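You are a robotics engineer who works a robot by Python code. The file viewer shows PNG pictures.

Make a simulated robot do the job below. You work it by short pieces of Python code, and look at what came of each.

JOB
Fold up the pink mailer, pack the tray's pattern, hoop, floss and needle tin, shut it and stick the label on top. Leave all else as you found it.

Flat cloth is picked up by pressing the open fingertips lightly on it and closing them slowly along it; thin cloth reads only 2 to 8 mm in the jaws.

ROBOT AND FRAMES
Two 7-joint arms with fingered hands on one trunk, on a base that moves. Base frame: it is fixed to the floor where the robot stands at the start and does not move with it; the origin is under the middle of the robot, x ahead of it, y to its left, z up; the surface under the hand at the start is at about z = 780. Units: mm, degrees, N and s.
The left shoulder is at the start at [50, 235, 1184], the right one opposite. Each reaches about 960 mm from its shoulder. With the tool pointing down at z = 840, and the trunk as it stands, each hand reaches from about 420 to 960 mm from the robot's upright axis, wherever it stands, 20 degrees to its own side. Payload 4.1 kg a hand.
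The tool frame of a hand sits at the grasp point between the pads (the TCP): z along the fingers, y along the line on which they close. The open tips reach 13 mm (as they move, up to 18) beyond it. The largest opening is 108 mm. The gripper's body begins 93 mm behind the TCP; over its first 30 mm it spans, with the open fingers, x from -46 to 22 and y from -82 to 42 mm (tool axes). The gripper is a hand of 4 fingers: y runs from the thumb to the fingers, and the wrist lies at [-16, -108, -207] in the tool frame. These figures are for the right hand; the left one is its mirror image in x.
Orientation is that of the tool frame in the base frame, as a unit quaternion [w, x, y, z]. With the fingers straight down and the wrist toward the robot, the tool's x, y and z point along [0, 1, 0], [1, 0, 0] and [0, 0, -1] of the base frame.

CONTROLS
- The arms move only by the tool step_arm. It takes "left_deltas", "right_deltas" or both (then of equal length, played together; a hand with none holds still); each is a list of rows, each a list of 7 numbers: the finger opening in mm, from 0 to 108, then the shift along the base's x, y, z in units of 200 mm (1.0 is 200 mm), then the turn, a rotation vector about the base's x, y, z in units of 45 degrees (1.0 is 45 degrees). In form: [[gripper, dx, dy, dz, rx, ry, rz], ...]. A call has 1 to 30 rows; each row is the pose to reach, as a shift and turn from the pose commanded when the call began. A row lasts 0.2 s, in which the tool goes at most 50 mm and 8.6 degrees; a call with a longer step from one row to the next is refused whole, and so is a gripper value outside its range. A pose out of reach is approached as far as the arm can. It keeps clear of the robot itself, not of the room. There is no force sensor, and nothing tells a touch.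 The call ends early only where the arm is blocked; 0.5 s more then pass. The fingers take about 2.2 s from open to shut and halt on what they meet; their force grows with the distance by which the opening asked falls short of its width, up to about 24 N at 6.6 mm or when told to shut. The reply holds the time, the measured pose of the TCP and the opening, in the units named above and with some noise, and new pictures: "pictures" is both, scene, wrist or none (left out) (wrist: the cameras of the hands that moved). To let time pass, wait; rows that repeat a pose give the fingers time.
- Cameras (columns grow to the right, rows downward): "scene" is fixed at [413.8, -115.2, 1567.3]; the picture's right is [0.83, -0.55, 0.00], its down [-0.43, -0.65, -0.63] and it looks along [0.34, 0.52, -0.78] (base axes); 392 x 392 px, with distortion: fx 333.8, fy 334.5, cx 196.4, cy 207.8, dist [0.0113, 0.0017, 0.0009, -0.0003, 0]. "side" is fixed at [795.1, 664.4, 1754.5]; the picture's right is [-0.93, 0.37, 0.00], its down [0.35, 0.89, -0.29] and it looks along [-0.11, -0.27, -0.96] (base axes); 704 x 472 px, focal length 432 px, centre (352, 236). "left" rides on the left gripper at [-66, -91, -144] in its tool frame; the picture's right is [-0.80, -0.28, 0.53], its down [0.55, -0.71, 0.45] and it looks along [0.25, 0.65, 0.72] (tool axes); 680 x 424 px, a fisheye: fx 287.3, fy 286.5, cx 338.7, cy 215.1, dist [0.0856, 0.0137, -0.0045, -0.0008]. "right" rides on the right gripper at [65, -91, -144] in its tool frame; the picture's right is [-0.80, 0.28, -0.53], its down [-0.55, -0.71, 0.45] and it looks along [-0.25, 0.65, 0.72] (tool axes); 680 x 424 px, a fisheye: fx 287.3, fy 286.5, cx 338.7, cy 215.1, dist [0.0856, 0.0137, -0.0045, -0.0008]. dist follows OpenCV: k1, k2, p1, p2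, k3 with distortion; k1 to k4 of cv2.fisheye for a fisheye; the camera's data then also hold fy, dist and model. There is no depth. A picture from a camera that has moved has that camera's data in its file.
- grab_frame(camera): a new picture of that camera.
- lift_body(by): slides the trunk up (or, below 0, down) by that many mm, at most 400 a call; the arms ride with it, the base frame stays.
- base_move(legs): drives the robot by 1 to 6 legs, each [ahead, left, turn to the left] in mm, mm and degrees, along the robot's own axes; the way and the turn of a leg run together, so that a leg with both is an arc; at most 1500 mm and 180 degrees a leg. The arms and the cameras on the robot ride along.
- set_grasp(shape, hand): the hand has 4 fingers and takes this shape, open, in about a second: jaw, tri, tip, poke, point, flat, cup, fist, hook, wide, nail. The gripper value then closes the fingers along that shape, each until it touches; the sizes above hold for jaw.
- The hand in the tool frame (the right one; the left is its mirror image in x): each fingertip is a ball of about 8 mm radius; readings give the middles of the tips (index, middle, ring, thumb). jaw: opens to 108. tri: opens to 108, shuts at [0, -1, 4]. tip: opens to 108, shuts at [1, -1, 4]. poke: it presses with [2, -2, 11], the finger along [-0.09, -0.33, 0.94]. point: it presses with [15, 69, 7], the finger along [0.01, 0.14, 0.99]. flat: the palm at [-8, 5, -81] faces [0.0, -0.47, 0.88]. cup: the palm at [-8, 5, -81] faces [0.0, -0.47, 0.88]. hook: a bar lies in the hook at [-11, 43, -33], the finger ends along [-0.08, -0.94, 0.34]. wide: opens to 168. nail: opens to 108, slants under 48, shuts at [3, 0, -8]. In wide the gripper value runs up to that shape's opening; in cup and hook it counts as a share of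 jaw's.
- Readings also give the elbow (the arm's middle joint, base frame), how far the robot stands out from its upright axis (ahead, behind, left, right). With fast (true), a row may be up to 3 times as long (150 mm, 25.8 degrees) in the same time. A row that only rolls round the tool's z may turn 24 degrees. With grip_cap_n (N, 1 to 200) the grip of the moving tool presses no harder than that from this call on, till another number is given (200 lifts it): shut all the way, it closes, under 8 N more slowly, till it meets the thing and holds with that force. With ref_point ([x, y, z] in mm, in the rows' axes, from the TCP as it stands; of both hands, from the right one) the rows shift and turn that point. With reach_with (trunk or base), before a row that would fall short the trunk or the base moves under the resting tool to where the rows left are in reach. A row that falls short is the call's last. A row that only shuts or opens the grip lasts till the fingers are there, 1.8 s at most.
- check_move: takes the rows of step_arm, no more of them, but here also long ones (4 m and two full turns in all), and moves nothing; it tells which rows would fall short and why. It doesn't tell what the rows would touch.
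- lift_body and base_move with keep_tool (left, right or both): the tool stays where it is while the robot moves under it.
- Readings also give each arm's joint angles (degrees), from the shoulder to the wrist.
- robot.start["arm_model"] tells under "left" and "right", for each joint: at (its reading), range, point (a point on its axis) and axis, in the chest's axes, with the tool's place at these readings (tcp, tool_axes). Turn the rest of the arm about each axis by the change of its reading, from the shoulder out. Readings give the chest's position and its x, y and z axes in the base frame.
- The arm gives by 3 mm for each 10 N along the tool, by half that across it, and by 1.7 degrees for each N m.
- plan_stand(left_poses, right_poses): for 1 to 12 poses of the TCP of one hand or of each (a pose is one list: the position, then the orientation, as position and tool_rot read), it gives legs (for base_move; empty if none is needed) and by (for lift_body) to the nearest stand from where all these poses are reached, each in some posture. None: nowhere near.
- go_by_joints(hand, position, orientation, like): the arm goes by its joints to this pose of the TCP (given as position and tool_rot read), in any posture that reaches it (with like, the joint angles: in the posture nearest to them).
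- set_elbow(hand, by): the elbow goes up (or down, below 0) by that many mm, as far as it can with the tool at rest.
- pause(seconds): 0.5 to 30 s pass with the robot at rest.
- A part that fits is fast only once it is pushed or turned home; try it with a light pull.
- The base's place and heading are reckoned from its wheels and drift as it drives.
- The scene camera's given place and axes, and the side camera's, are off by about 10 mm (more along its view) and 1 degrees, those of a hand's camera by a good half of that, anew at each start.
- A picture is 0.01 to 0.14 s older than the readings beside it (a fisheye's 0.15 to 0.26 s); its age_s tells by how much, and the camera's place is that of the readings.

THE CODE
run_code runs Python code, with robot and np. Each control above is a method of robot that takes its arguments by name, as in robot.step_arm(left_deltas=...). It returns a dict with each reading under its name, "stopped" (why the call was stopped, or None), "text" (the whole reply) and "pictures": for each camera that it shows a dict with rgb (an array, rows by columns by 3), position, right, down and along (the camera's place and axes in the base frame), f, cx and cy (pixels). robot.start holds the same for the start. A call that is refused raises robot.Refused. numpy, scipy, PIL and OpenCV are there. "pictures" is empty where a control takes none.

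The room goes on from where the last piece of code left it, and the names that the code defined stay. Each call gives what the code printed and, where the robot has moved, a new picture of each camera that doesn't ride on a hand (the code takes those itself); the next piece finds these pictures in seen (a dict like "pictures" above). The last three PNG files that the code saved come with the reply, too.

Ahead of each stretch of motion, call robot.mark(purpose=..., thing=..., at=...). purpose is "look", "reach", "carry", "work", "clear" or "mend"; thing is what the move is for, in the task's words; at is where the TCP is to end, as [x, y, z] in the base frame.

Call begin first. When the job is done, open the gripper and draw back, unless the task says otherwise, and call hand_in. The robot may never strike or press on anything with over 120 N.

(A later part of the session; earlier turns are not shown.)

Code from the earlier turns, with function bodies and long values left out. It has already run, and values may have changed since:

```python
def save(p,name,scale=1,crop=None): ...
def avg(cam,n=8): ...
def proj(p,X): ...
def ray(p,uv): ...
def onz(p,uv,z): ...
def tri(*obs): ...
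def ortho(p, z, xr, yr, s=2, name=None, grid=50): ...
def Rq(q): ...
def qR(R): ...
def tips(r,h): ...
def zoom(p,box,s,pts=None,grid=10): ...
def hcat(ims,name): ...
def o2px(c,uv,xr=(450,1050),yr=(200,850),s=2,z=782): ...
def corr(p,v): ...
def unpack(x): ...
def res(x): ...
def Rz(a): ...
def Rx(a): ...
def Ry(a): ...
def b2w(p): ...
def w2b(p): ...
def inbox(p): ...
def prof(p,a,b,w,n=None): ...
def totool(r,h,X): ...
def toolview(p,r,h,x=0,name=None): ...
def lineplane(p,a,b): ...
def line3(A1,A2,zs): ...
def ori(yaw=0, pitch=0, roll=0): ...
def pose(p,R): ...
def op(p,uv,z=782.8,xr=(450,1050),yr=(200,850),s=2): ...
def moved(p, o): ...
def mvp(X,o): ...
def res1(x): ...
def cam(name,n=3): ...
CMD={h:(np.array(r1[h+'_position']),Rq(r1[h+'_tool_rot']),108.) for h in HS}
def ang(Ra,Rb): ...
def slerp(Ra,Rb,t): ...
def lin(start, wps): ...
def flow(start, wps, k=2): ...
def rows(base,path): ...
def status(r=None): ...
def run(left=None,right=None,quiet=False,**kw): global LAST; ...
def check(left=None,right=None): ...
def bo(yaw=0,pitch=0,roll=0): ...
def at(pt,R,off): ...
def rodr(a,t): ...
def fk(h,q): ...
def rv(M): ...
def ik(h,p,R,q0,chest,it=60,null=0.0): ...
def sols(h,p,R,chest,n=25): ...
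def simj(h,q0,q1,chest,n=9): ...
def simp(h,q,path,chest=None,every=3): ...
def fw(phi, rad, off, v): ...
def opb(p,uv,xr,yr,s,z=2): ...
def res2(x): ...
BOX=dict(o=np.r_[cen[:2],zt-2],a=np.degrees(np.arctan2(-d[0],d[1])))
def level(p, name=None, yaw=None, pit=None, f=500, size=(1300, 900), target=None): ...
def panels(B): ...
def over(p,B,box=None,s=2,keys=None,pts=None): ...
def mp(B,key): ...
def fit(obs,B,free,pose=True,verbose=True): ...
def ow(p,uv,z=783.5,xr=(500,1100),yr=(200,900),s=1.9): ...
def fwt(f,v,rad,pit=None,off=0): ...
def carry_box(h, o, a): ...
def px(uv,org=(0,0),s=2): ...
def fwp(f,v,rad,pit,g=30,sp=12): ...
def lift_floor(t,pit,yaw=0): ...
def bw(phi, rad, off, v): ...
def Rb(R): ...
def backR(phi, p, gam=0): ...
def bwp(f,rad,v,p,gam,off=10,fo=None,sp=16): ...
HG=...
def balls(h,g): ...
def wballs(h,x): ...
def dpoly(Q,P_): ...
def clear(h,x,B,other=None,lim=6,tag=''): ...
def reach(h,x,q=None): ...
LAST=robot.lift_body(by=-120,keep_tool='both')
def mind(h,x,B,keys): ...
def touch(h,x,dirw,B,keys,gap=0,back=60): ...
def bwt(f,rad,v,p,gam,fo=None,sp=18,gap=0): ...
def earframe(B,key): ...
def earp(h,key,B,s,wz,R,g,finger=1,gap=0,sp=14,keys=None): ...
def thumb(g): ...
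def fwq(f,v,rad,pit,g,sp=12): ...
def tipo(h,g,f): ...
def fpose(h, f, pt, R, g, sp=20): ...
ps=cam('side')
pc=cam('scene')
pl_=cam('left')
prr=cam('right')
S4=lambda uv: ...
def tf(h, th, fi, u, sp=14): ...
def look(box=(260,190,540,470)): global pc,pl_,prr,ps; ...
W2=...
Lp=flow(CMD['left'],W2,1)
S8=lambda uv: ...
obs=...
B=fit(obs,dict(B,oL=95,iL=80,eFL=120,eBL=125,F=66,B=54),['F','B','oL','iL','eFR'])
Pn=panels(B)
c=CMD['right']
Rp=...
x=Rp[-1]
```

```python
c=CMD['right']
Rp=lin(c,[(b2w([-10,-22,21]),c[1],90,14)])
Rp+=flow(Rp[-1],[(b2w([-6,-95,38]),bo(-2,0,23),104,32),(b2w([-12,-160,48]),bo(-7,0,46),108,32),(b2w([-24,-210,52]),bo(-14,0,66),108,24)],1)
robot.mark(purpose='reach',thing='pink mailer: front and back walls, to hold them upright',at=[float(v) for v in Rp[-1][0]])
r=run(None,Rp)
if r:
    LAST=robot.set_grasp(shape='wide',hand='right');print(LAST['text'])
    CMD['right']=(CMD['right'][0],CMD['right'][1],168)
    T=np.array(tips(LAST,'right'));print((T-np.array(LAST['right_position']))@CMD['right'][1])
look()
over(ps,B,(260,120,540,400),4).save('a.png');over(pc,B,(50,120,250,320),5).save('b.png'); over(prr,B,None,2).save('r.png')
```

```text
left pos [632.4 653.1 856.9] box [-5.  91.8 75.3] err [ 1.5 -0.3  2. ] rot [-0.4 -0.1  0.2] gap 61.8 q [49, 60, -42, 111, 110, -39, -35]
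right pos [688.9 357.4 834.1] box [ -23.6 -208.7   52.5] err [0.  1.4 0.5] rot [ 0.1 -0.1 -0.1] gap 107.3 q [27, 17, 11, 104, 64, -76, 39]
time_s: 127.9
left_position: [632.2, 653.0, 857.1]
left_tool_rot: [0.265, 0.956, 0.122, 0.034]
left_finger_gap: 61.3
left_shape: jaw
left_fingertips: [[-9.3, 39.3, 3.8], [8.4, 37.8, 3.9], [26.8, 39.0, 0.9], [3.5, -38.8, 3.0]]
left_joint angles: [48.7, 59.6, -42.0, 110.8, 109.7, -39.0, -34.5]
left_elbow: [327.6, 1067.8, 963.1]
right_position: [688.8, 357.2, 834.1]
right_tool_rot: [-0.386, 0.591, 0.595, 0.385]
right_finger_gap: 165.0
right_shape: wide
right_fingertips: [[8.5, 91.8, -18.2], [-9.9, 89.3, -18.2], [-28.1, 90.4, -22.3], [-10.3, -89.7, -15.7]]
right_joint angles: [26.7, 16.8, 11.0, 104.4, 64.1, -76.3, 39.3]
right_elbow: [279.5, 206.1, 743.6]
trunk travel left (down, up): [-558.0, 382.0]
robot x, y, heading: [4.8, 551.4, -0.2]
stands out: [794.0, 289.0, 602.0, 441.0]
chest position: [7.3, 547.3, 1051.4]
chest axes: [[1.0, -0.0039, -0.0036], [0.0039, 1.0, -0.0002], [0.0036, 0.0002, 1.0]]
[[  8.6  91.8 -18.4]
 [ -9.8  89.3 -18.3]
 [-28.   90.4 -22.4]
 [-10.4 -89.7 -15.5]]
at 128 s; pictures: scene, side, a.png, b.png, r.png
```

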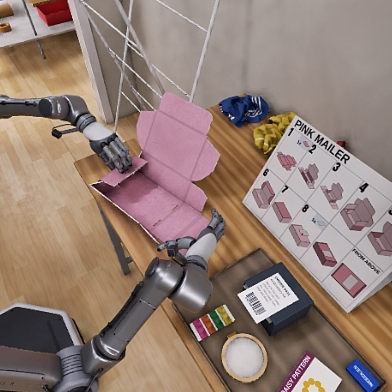

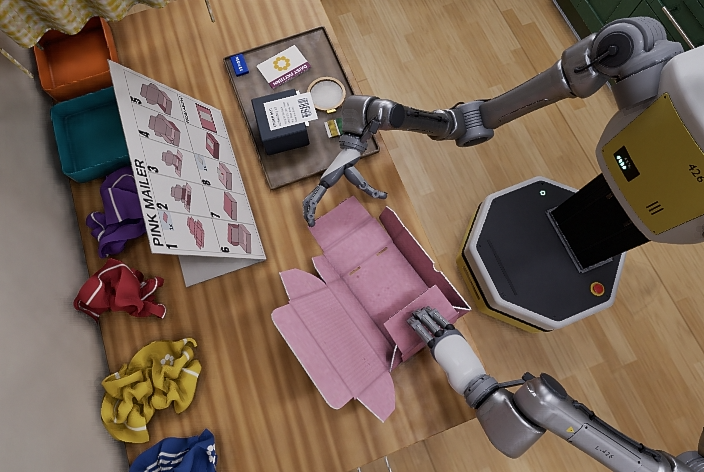

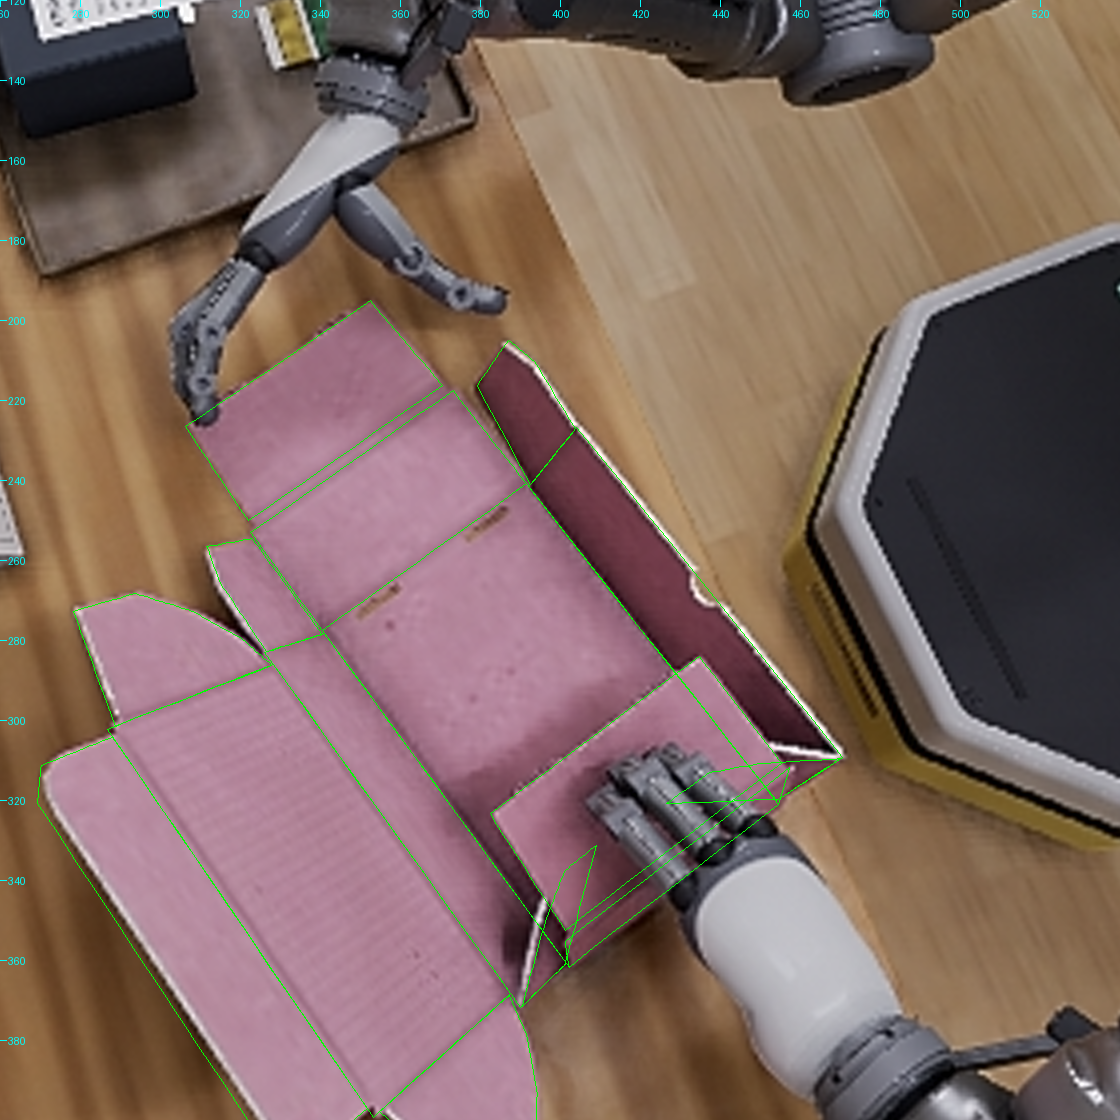

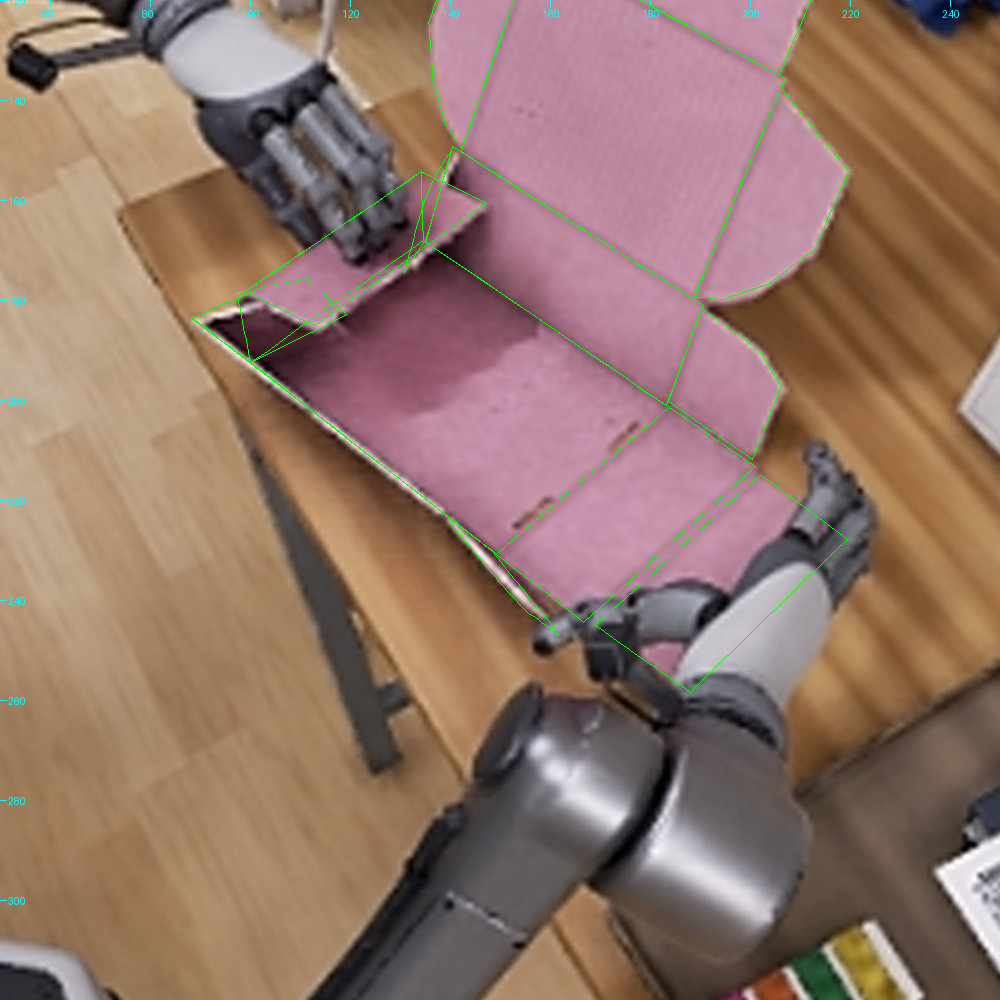

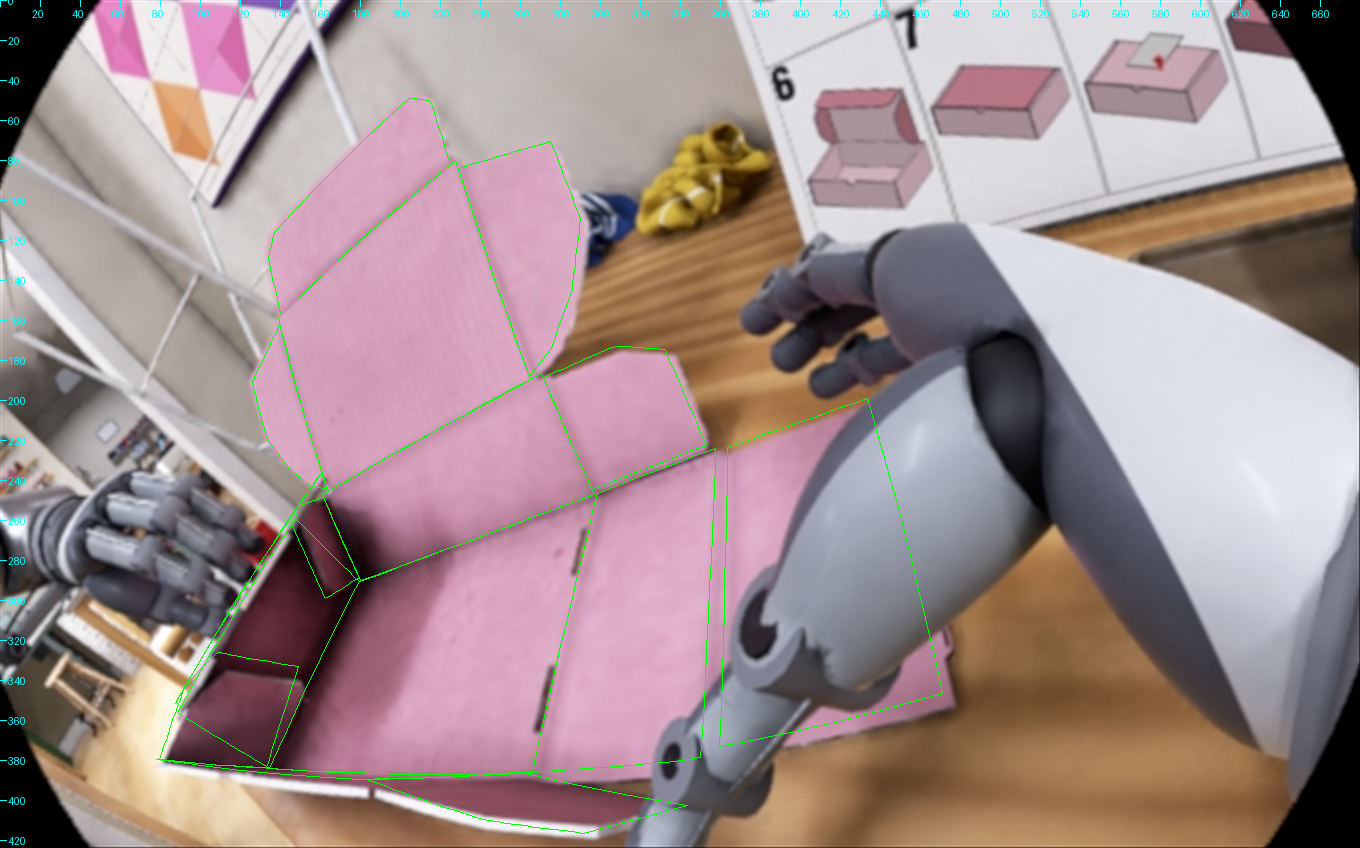

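```python
x=CMD['right']
def ontool(p,uv,xx):
    d=ray(p,np.array(uv,float));d=np.ravel(d)[-3:];o=(p['position']-x[0])@x[1];dd=d@x[1];t=(xx-o[0])/dd[0];return np.round(o+t*dd,1)
for n,uv,xx in[('t3',(497,299),-10),('t2',(459,295),-3),('t1',(412,262),4),('t0',(350,200),8),('i3',(205,415),9),('i2',(203,384),14),('i1',(211,336),14),('i0',(252,256),14)]:
    print(n,ontool(ps,px(uv,(260,120),4),xx))
zoom(ps,(290,135,400,235),10).save('a.png')
```

```text
t3 [-10.  -91.4 -14.5]
t2 [ -3.  -70.  -25.1]
t1 [  4.  -49.8 -52.5]
t0 [  8.  -28.3 -97.2]
i3 [  9.   90.2 -14.3]
i2 [ 14.   85.1 -31.2]
i1 [ 14.   71.4 -54.3]
i0 [ 14.   34.5 -87.4]
at 128 s; pictures: a.png
```

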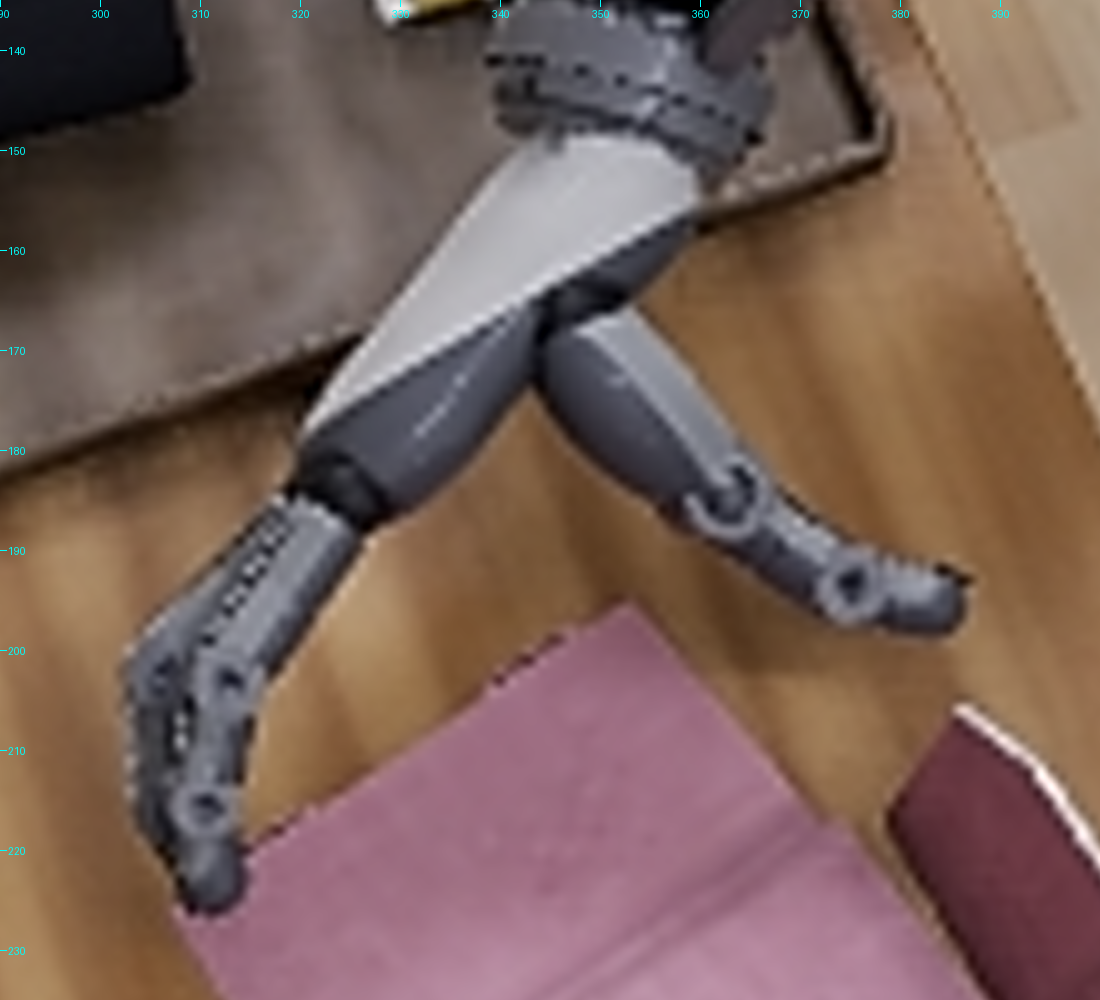

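```python
HG[165]={'i':[(9,29,-85),(9,68,-56),(9,84,-34),(8.6,91.8,-18.3)],'m':[(-10,32,-80),(-10,76,-62),(-10,85,-36),(-10,89.3,-18.3)],'r':[(-30,30,-85),(-29,72,-62),(-28,85,-40),(-28,90.4,-22.4)],'t':[(5,-30,-98),(0,-50,-53),(-5,-70,-26),(-10.4,-89.7,-15.6)]}
def balls(h,g):
    ks=[0,60,108,165];out=[];nm=[]
    for f in 'imrt':
        J=np.array([[np.interp(g,ks,[HG[k][f][j][c] for k in ks]) for c in range(3)] for j in range(4)])
        rr=[15,11,9.5,8] if f=='t' else [10,9.5,8.5,8]
        for j in range(3):
            for t in(0,.33,.67): out.append(np.r_[J[j]*(1-t)+J[j+1]*t,rr[j]*(1-t)+rr[j+1]*t]);nm.append(f+str(j))
        out.append(np.r_[J[3],8]);nm.append(f+'tip')
    for t in np.linspace(0,1,6):
        for x in(-30,-12,6): out.append([x,20-70*t,-90-45*t,17]);nm.append('palm')
    out+=[[-16,-70,-156,37],[-16,-108,-207,58],[68,-99,-154,24],[40,-85,-158,9]];nm+=['flange','wrist','camera','bracket']
    o=np.array(out,float)
    if h=='left':o[:,0]*=-1
    return o,nm
def tm(T,M,w,roll=66,sp=18):
    # right-hand pose from thumb-tip and middle-tip places (u,v); w: height of the middle tip
    d=np.array(M,float)-T;L=np.linalg.norm(d);g=float(np.interp(L,[17,75,123,179],[0,60,108,165]))
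    R=bo(np.degrees(np.arctan2(d[1],d[0])),0,roll);mid=(tipo('right',g,'t')+tipo('right',g,'m'))/2
    return (b2w([*(np.array(T,float)+M)/2,w])-R@mid,R,g,sp)
def earang(h,x,B,key,e0):
    # the least fold angle from e0 on at which the ear is clear of the hand
    e=e0
    while e<185 and mind(h,x,dict(B,**{key:e}),[key])<0: e+=1
    return e
TM=[((-114,-176),(62,-216)),((-88,-168),(89,-200)),((-66,-160),(111,-192)),((-65,-153),(113,-166)),((-58,-150),(84,-160)),((-47,-133),(58,-139)),((-42,-110),(51,-112)),((-47,-88),(56,-88)),((-61,-73),(68,-72)),((-77,-66),(79,-64))]
Wp=[tm(T,M,40) for T,M in TM]
def glim(start,wps,rate=10,k=1):
    # as flow, but no faster than the fingers can follow
    out=[];s=start;w2=[]
    for w in wps:
        d=np.linalg.norm(w[0]-s[0]);n=max(d/w[3],abs(w[2]-s[2])/rate,1e-3);w2.append((w[0],w[1],w[2],max(d,1e-3)/n));s=w
    return flow(start,w2,k)
Rp=glim(CMD['right'],Wp,11)
eF,eB=-11,0
for i,x in enumerate(Rp):
    eF=earang('right',x,B,'eFR',eF);eB=earang('right',x,B,'eBR',eB)
    clear('right',x,dict(B,eFR=eF,eBR=eB),CMD['left'],lim=3,tag='%d g%.0f eF %d eB %d'%(i,x[2],eF,eB))
simp('right',LAST['right_joint angles'],Rp,every=5);check(None,Rp)
```

```text
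0 g166 eF -11 eB 0 eFR:ttip 2
1 g165 eF 8 eB 0 eFR:t2 0
2 g165 eF 18 eB 0 eFR:t2 1
3 g165 eF 28 eB 0 eFR:t2 1
4 g165 eF 38 eB 0 eFR:t2 1
5 g165 eF 46 eB 0 eFR:t2 0; eBR:mtip 1
6 g164 eF 49 eB 4 eFR:t2 0; eBR:i2 0
7 g155 eF 51 eB 18 eFR:t2 0; eBR:i2 1
8 g146 eF 51 eB 26 eFR:t2 1; eBR:i1 0
9 g137 eF 51 eB 33 eFR:ttip 2; eBR:i1 1
10 g128 eF 52 eB 39 eFR:ttip 1; eBR:itip 0
11 g118 eF 58 eB 50 eFR:ttip 0; eBR:itip 0
12 g109 eF 66 eB 63 eFR:ttip 1; eBR:itip 0
13 g100 eF 71 eB 72 eFR:ttip 0; eBR:itip 1
14 g90 eF 79 eB 81 eFR:ttip 1; eBR:itip 0
15 g84 eF 91 eB 96 eFR:ttip 0; eBR:itip 1
16 g78 eF 106 eB 111 eFR:ttip 1; eBR:itip 1
17 g83 eF 120 eB 125 eFR:ttip 0; eBR:itip 1
18 g88 eF 132 eB 137 eFR:ttip 0; eBR:mtip 0
19 g97 eF 142 eB 149 eFR:ttip 1; eBR:rtip 0
20 g105 eF 150 eB 160 eFR:ttip 0; eBR:rtip 0
21 g114 eF 157 eB 167 eFR:ttip 0; eBR:rtip 0
22 g123 eF 164 eB 173 eFR:ttip 1; eBR:rtip 0
23 g132 eF 171 eB 178 B:rtip 1; eFR:ttip 1; eBR:rtip 0
24 g142 eF 177 eB 183 F:ttip 3; B:rtip -2; eFR:ttip 0; eBR:rtip 0
0 [25, 18, 7, 105, 64, -73, 41] e0.000 mg 39 elbow [277.3 199.7 739.2]
5 [31, 23, -5, 97, 68, -63, 42] e0.000 mg 46 elbow [309.  182.9 767.4]
10 [33, 28, -9, 95, 78, -61, 38] e0.000 mg 49 elbow [316.8 154.6 787.9]
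15 [33, 30, -13, 98, 79, -59, 40] e0.000 mg 46 elbow [315.6 146.3 791.8]
20 [34, 29, -18, 100, 77, -56, 43] e0.000 mg 44 elbow [322.6 155.6 792.4]
24 [34, 29, -21, 101, 76, -54, 45] e0.000 mg 43 elbow [323.2 158.3 791.3]
25 rows: every row is in reach
right fingertips at the last pose, as now bent (base frame): [[765.0, 526.0, 843.0], [766.0, 518.0, 826.0], [770.0, 507.0, 811.0], [592.0, 473.0, 825.0]]
at 128 s; pictures: scene, side
```

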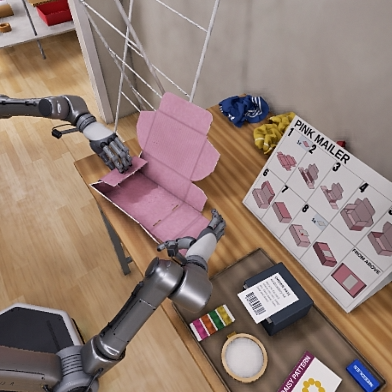

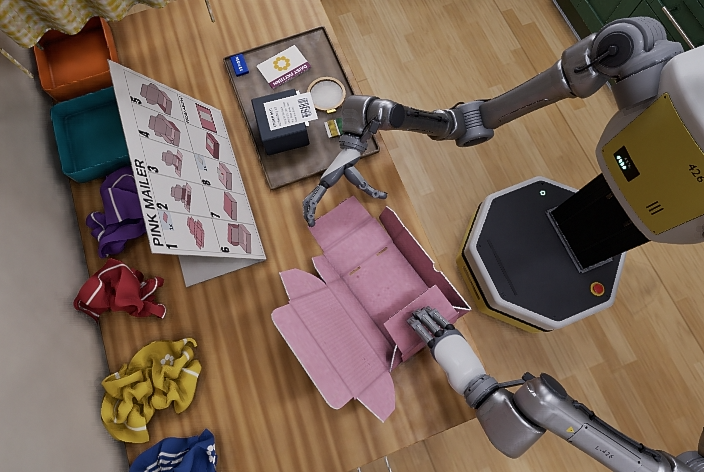

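```python
TM=[((-115,-181),(61,-221)),((-88,-173),(88,-205)),((-66,-161),(111,-194)),((-65,-153),(113,-166)),((-58,-150),(84,-160)),((-47,-133),(58,-139)),((-42,-110),(51,-112)),((-47,-88),(56,-88)),((-61,-73),(66,-72)),((-76,-66),(73,-64))]
Wp=[tm(T,M,40) for T,M in TM]
Rp=lin(CMD['right'],Wp[:1]);Rp+=glim(Rp[-1],Wp[1:],11)
c=CMD['left'];Lp=lin(c,[(c[0]+[0,0,-2.5],c[1],c[2],2)])
print(len(Rp))
robot.mark(purpose='work',thing='pink mailer: fold both right ears in',at=[float(v) for v in Rp[-1][0]])
r=run(Lp,Rp)
look()
B.update(eFR=172,eBR=175)
over(ps,B,(260,160,540,440),4).save('a.png');over(pc,B,(50,90,250,290),5).save('b.png'); over(prr,B,None,2).save('r.png')
```

```text
26
left pos [631.7 653.3 852.3] box [-5.6 92.2 70.7] err [ 0.8 -0.1 -0.1] rot [-0.2  0.1  0.2] gap 59.6 q [48, 59, -42, 111, 110, -39, -35]
right pos [672.  514.1 828.1] box [ -1.1 -52.7  46.5] err [-0.   2.9  0.6] rot [ 0.1  0.1 -0.2] gap 140.2 q [32, 12, -3, 101, 65, -73, 38]
at 135 s; pictures: scene, side, a.png, b.png, r.png
```

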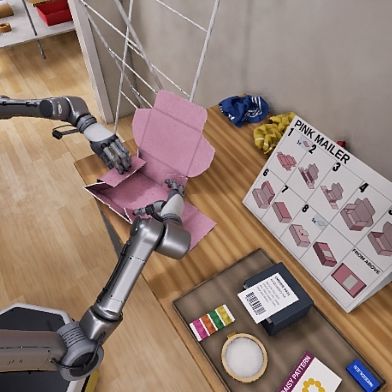

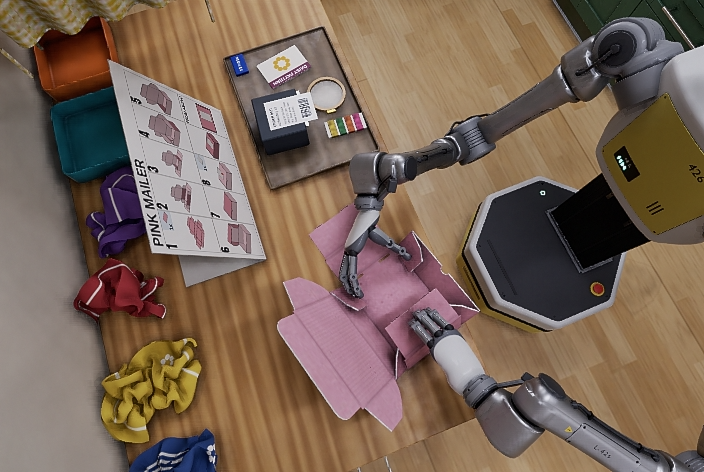

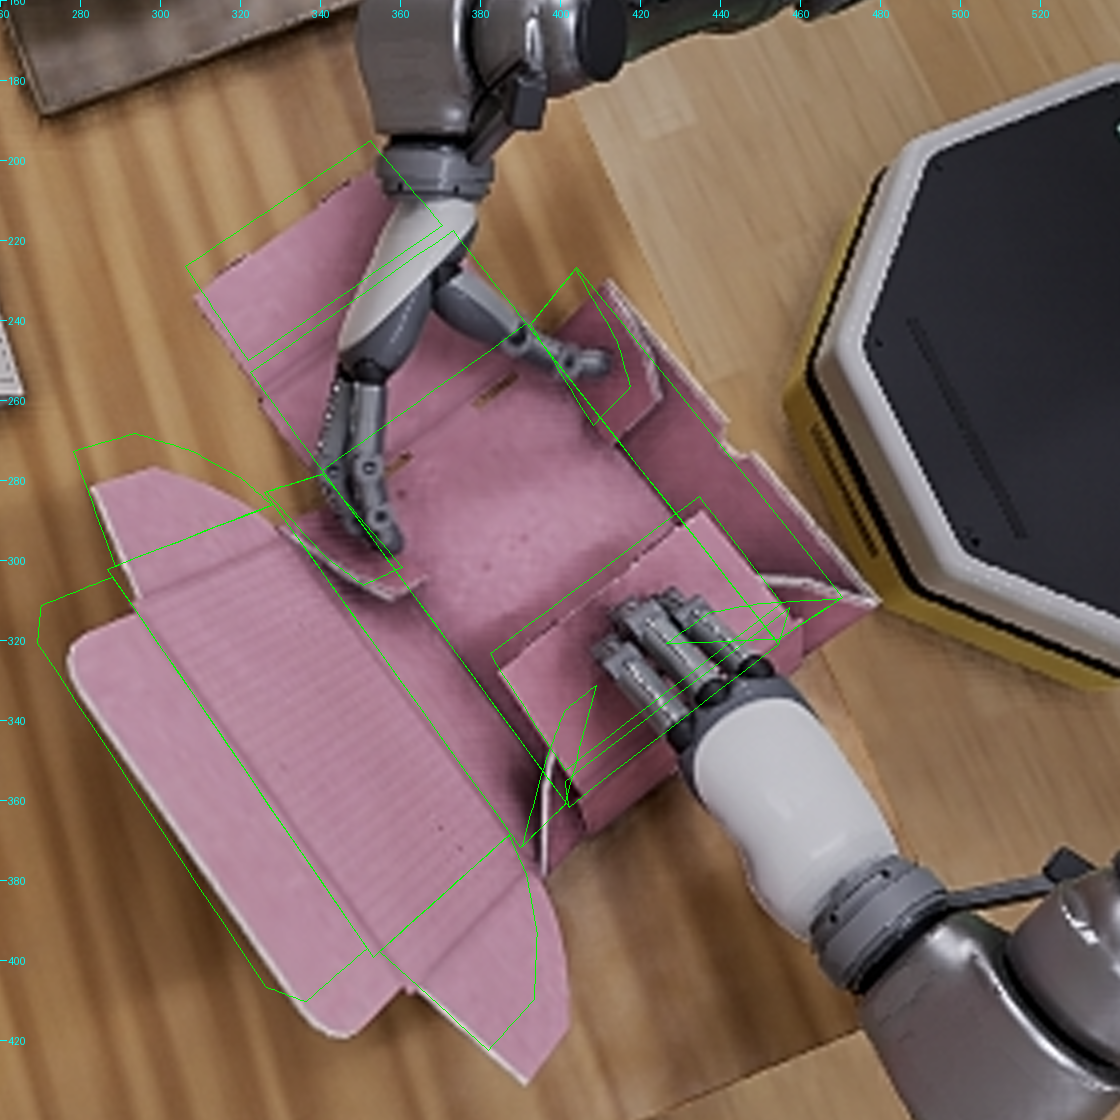

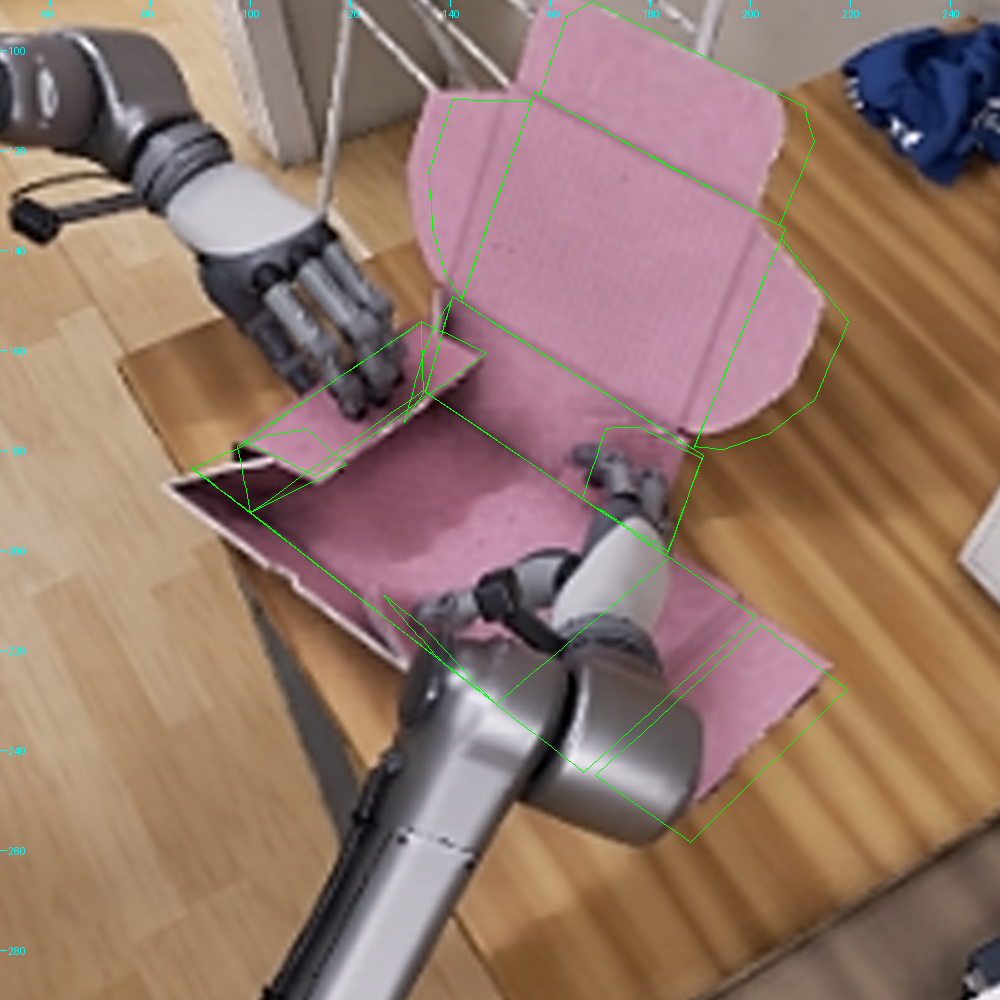

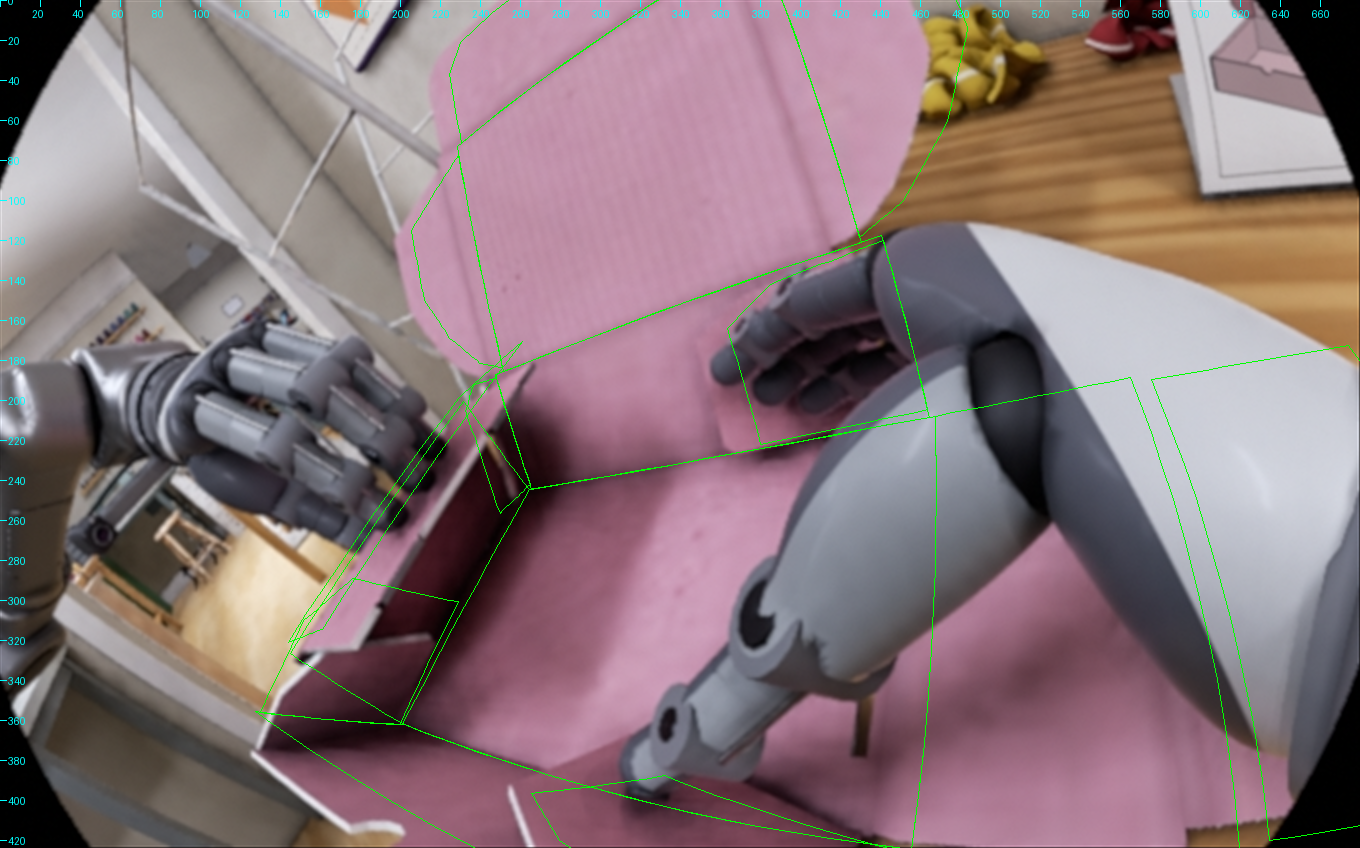

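```python
S4=lambda uv:px(uv,(260,160),4)
obs=[(ps,k,S4(uv)) for k,uv in [(('iR',2),(194,297)),('sRF',(496,392)),(('F',1),(610,281)),(('F',2),(880,604)),(('iL',1),(700,511)),(('iL',2),(499,673)),(('oL',3),(585,832)),(('oL',0),(803,660)),(('B',2),(543,878)),(('dR',4),(92,488)),(('dL',4),(526,1083)),(('eFR',2),(661,398)),(('eFR',1),(618,445)),(('eBR',2),(393,600))]]
obs+=[(prr,k,px(uv)) for k,uv in [(('F',2),(255,752)),(('eFL',2),(428,637)),(('iL',1),(357,647)),(('iL',2),(487,432)),(('eBR',1),(725,450))]]
B=fit(obs,B,['F','B','oL','iL','eFR','eBR','eFL','lid'])
over(ps,B,(260,160,540,440),4).save('a.png');over(pl_,B,None,2).save('l.png'); over(prr,B,None,2).save('r.png')
Pn=panels(B)
for k in('oL','iL','eFL','eBL'):print(k,np.round(Pn[k]).tolist())
for h in('left','right'):print({k:np.round(w2b(v),1) for k,v in zip('imrt',tips(LAST,h))})
```

```text
{'o': array([657. , 581.4, 781.6]), 'a': np.float64(15.646666287455329)} {'F': 54.6, 'B': 57.8, 'eFL': 136.1, 'eFR': 175.0, 'eBL': 125.0, 'lid': -2.2, 'oL': 106.4, 'iL': 72.1, 'eBR': 165.4} 
res [ -0.6  -0.2   0.3  -1.9  -2.6  -0.9  -0.8  -0.6   0.7   1.1   0.    0.1   3.7   0.7  -3.1   2.3   0.6   0.1  -0.2  -0.8  -0.1   0.5   1.3  -0.8  -3.1  -0.5
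  -0.8   0.3  -5.5  -3.1 -46.9   1.1  -0.8   1.6  19.5 -26.7  -2.7   1.7]
oL [[-74.0, 115.0, 1.0], [-74.0, 95.0, 70.0], [74.0, 95.0, 70.0], [74.0, 115.0, 1.0]]
iL [[-71.0, 89.0, 74.0], [-68.0, 20.0, 76.0], [68.0, 20.0, 76.0], [71.0, 89.0, 74.0]]
eFL [[-76.0, 113.0, 4.0], [-36.0, 62.0, 32.0], [-66.0, 62.0, 73.0], [-86.0, 79.0, 74.0], [-114.0, 113.0, 57.0]]
eBL [[76.0, 113.0, 4.0], [27.0, 72.0, 34.0], [54.0, 72.0, 78.0], [76.0, 86.0, 78.0], [111.0, 113.0, 60.0]]
{'i': array([-14.1,  43.8,  85.1]), 'm': array([ 4.9, 41.9, 86.1]), 'r': array([21.8, 47. , 86.5]), 't': array([ -0.9, 107.8,  48.3])}
{'i': array([ 68.4, -68.2,  56.1]), 'm': array([ 68.9, -75.3,  38.6]), 'r': array([ 64.5, -85.5,  24. ]), 't': array([-80.7, -77.7,  42.1])}
at 135 s; pictures: a.png, l.png, r.png
```

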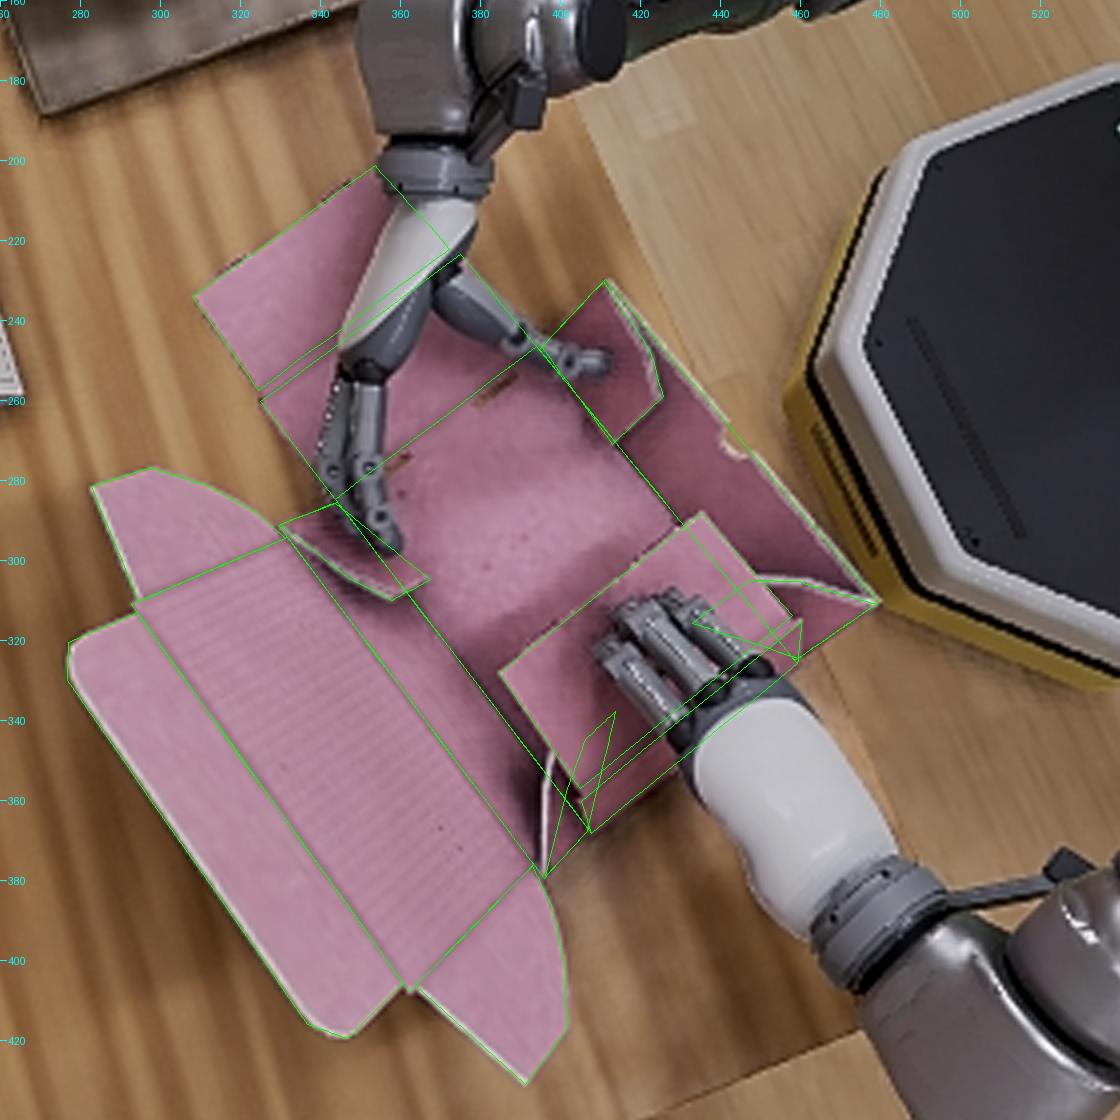

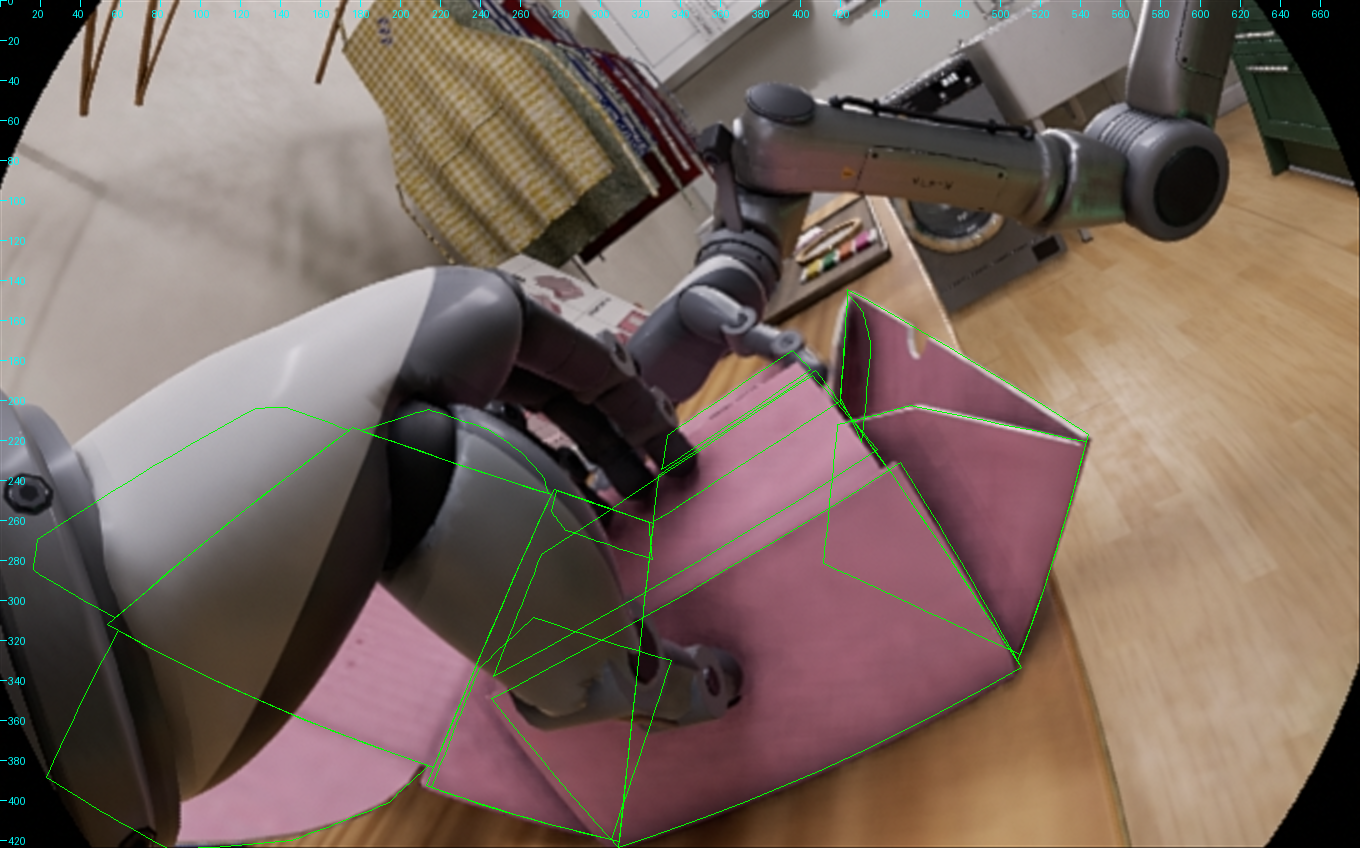

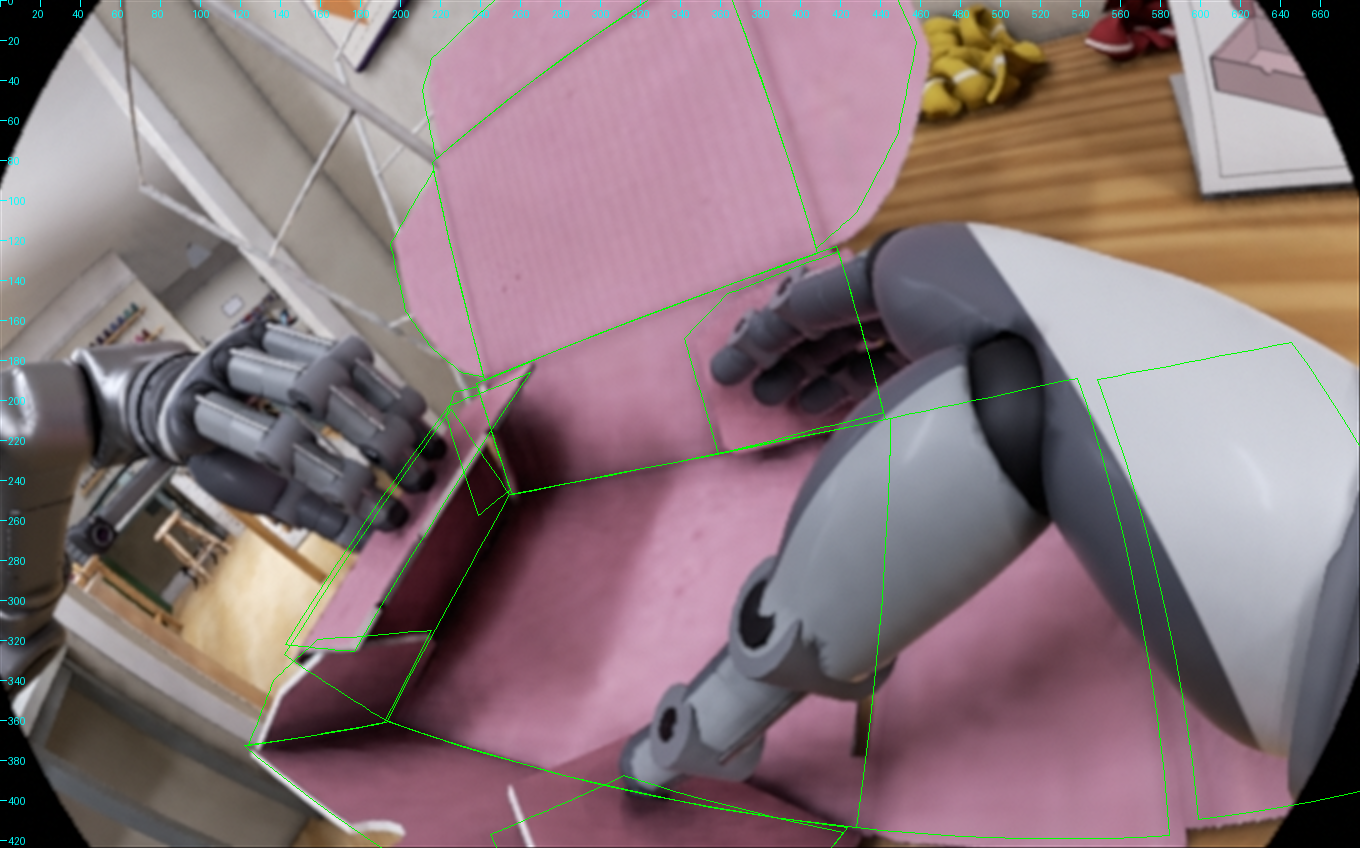

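```python
def rods(T,Rg,roll=72,sp=14):
    # right-hand pose from thumb-tip and ring-tip places (u,v,w)
    T=np.array(T,float);Rg=np.array(Rg,float);L=np.linalg.norm(Rg-T)
    gs=np.arange(0,169,2.);Ls=[np.linalg.norm(tipo('right',g,'r')-tipo('right',g,'t')) for g in gs];g=float(np.interp(L,Ls,gs))
    a=tipo('right',g,'r')-tipo('right',g,'t');a/=np.linalg.norm(a);b=(Rg-T)/L
    zt=np.array([0,0,1.]);zw=np.array([0,np.sin(np.radians(roll)),-np.cos(np.radians(roll))])
    def fr(a,z): n=np.cross(a,z);n/=np.linalg.norm(n);return np.c_[a,n,np.cross(a,n)]
    R=Rz(BOX['a'])@fr(b,zw)@fr(a,zt).T
    return (b2w(T)-R@tipo('right',g,'t'),R,g,sp)
Wp=[tm((-67,-88),(61,-88),42),tm((-57,-108),(53,-108),48),tm((-56,-132),(53,-132),66,68),rods((-58,-128,96),(56,-130,94),72,20),rods((-62,-106,100),(60,-108,100),72,20)]
Rp=glim(CMD['right'],Wp,11)
for i,x in enumerate(Rp):
    eF=earang('right',x,B,'eFR',85);eB=earang('right',x,B,'eBR',85)
    clear('right',x,dict(B,eFR=eF,eBR=eB),CMD['left'],lim=3,tag='%d g%.0f eF %d eB %d wrist %s'%(i,x[2],eF,eB,np.round(x[0]+x[1]@[-16,-108,-207])))
simp('right',LAST['right_joint angles'],Rp,every=5);check(None,Rp)
```

```text
0 g124 eF 154 eB 152 wrist [622. 287. 899.] eFR:ttip 0; eBR:rtip 0
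1 g113 eF 142 eB 141 wrist [626. 280. 902.] eFR:ttip 0; eBR:mtip 1
2 g104 eF 127 eB 127 wrist [629. 270. 905.] eFR:ttip 0; eBR:itip 0
3 g95 eF 109 eB 113 wrist [633. 259. 909.] eFR:ttip 1; eBR:itip 0
4 g94 eF 93 eB 100 wrist [637. 247. 913.] eFR:ttip 1; eBR:itip 0
5 g94 eF 85 eB 91 wrist [639. 238. 921.] eFR:ttip 1; eBR:itip 0
6 g95 eF 85 eB 86 wrist [642. 233. 922.] eFR:ttip 3; eBR:mtip 1
7 g97 eF 85 eB 85 wrist [644. 234. 921.] eFR:ttip 2
8 g101 eF 85 eB 85 wrist [641. 243. 927.] 
9 g105 eF 85 eB 85 wrist [637. 254. 930.] 
0 [32, 15, -5, 100, 68, -71, 39] e0.000 mg 38 elbow [314.  234.9 754.9]
5 [35, 26, -8, 97, 81, -66, 39] e0.000 mg 47 elbow [327.8 169.7 790.7]
9 [35, 25, -8, 99, 87, -61, 32] e0.000 mg 45 elbow [331.9 174.1 792.3]
10 rows: every row is in reach
right fingertips at the last pose, as now bent (base frame): [[743.0, 503.0, 918.0], [751.0, 499.0, 902.0], [759.0, 491.0, 888.0], [617.0, 455.0, 880.0]]
at 135 s; pictures: scene, side
```

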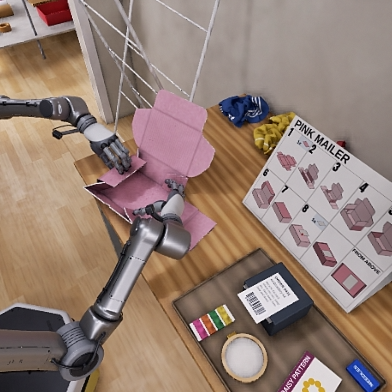

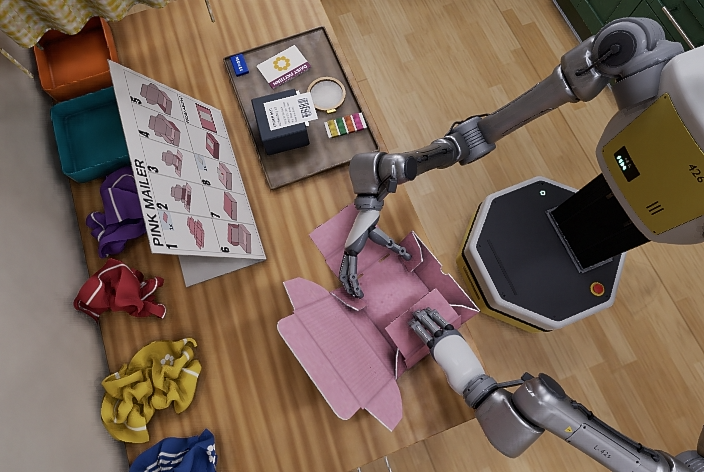

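```python
robot.mark(purpose='reach',thing='pink mailer: tops of the right ears, to stand the walls upright',at=[float(v) for v in Rp[-1][0]])
r=run(None,Rp)
look()
B.update(eFR=85,eBR=85)
over(ps,B,(260,160,540,440),4).save('a.png');over(pl_,B,None,2).save('l.png'); over(prr,B,None,2).save('r.png')
```

```text
left pos [631.8 653.  852.1] box [-5.  75.8 70.5] err [ 0.9 -0.4 -0.3] rot [-0.2  0.2  0.1] gap 59.6 q [48, 59, -42, 111, 110, -39, -35]
right pos [679.5 481.2 898.1] box [  -5.4 -102.5  116.5] err [-1.  -0.1 -0.1] rot [0.1 0.1 0. ] gap 105.1 q [35, 14, 4, 99, 79, -74, 31]
at 138 s; pictures: scene, side, a.png, l.png, r.png
```

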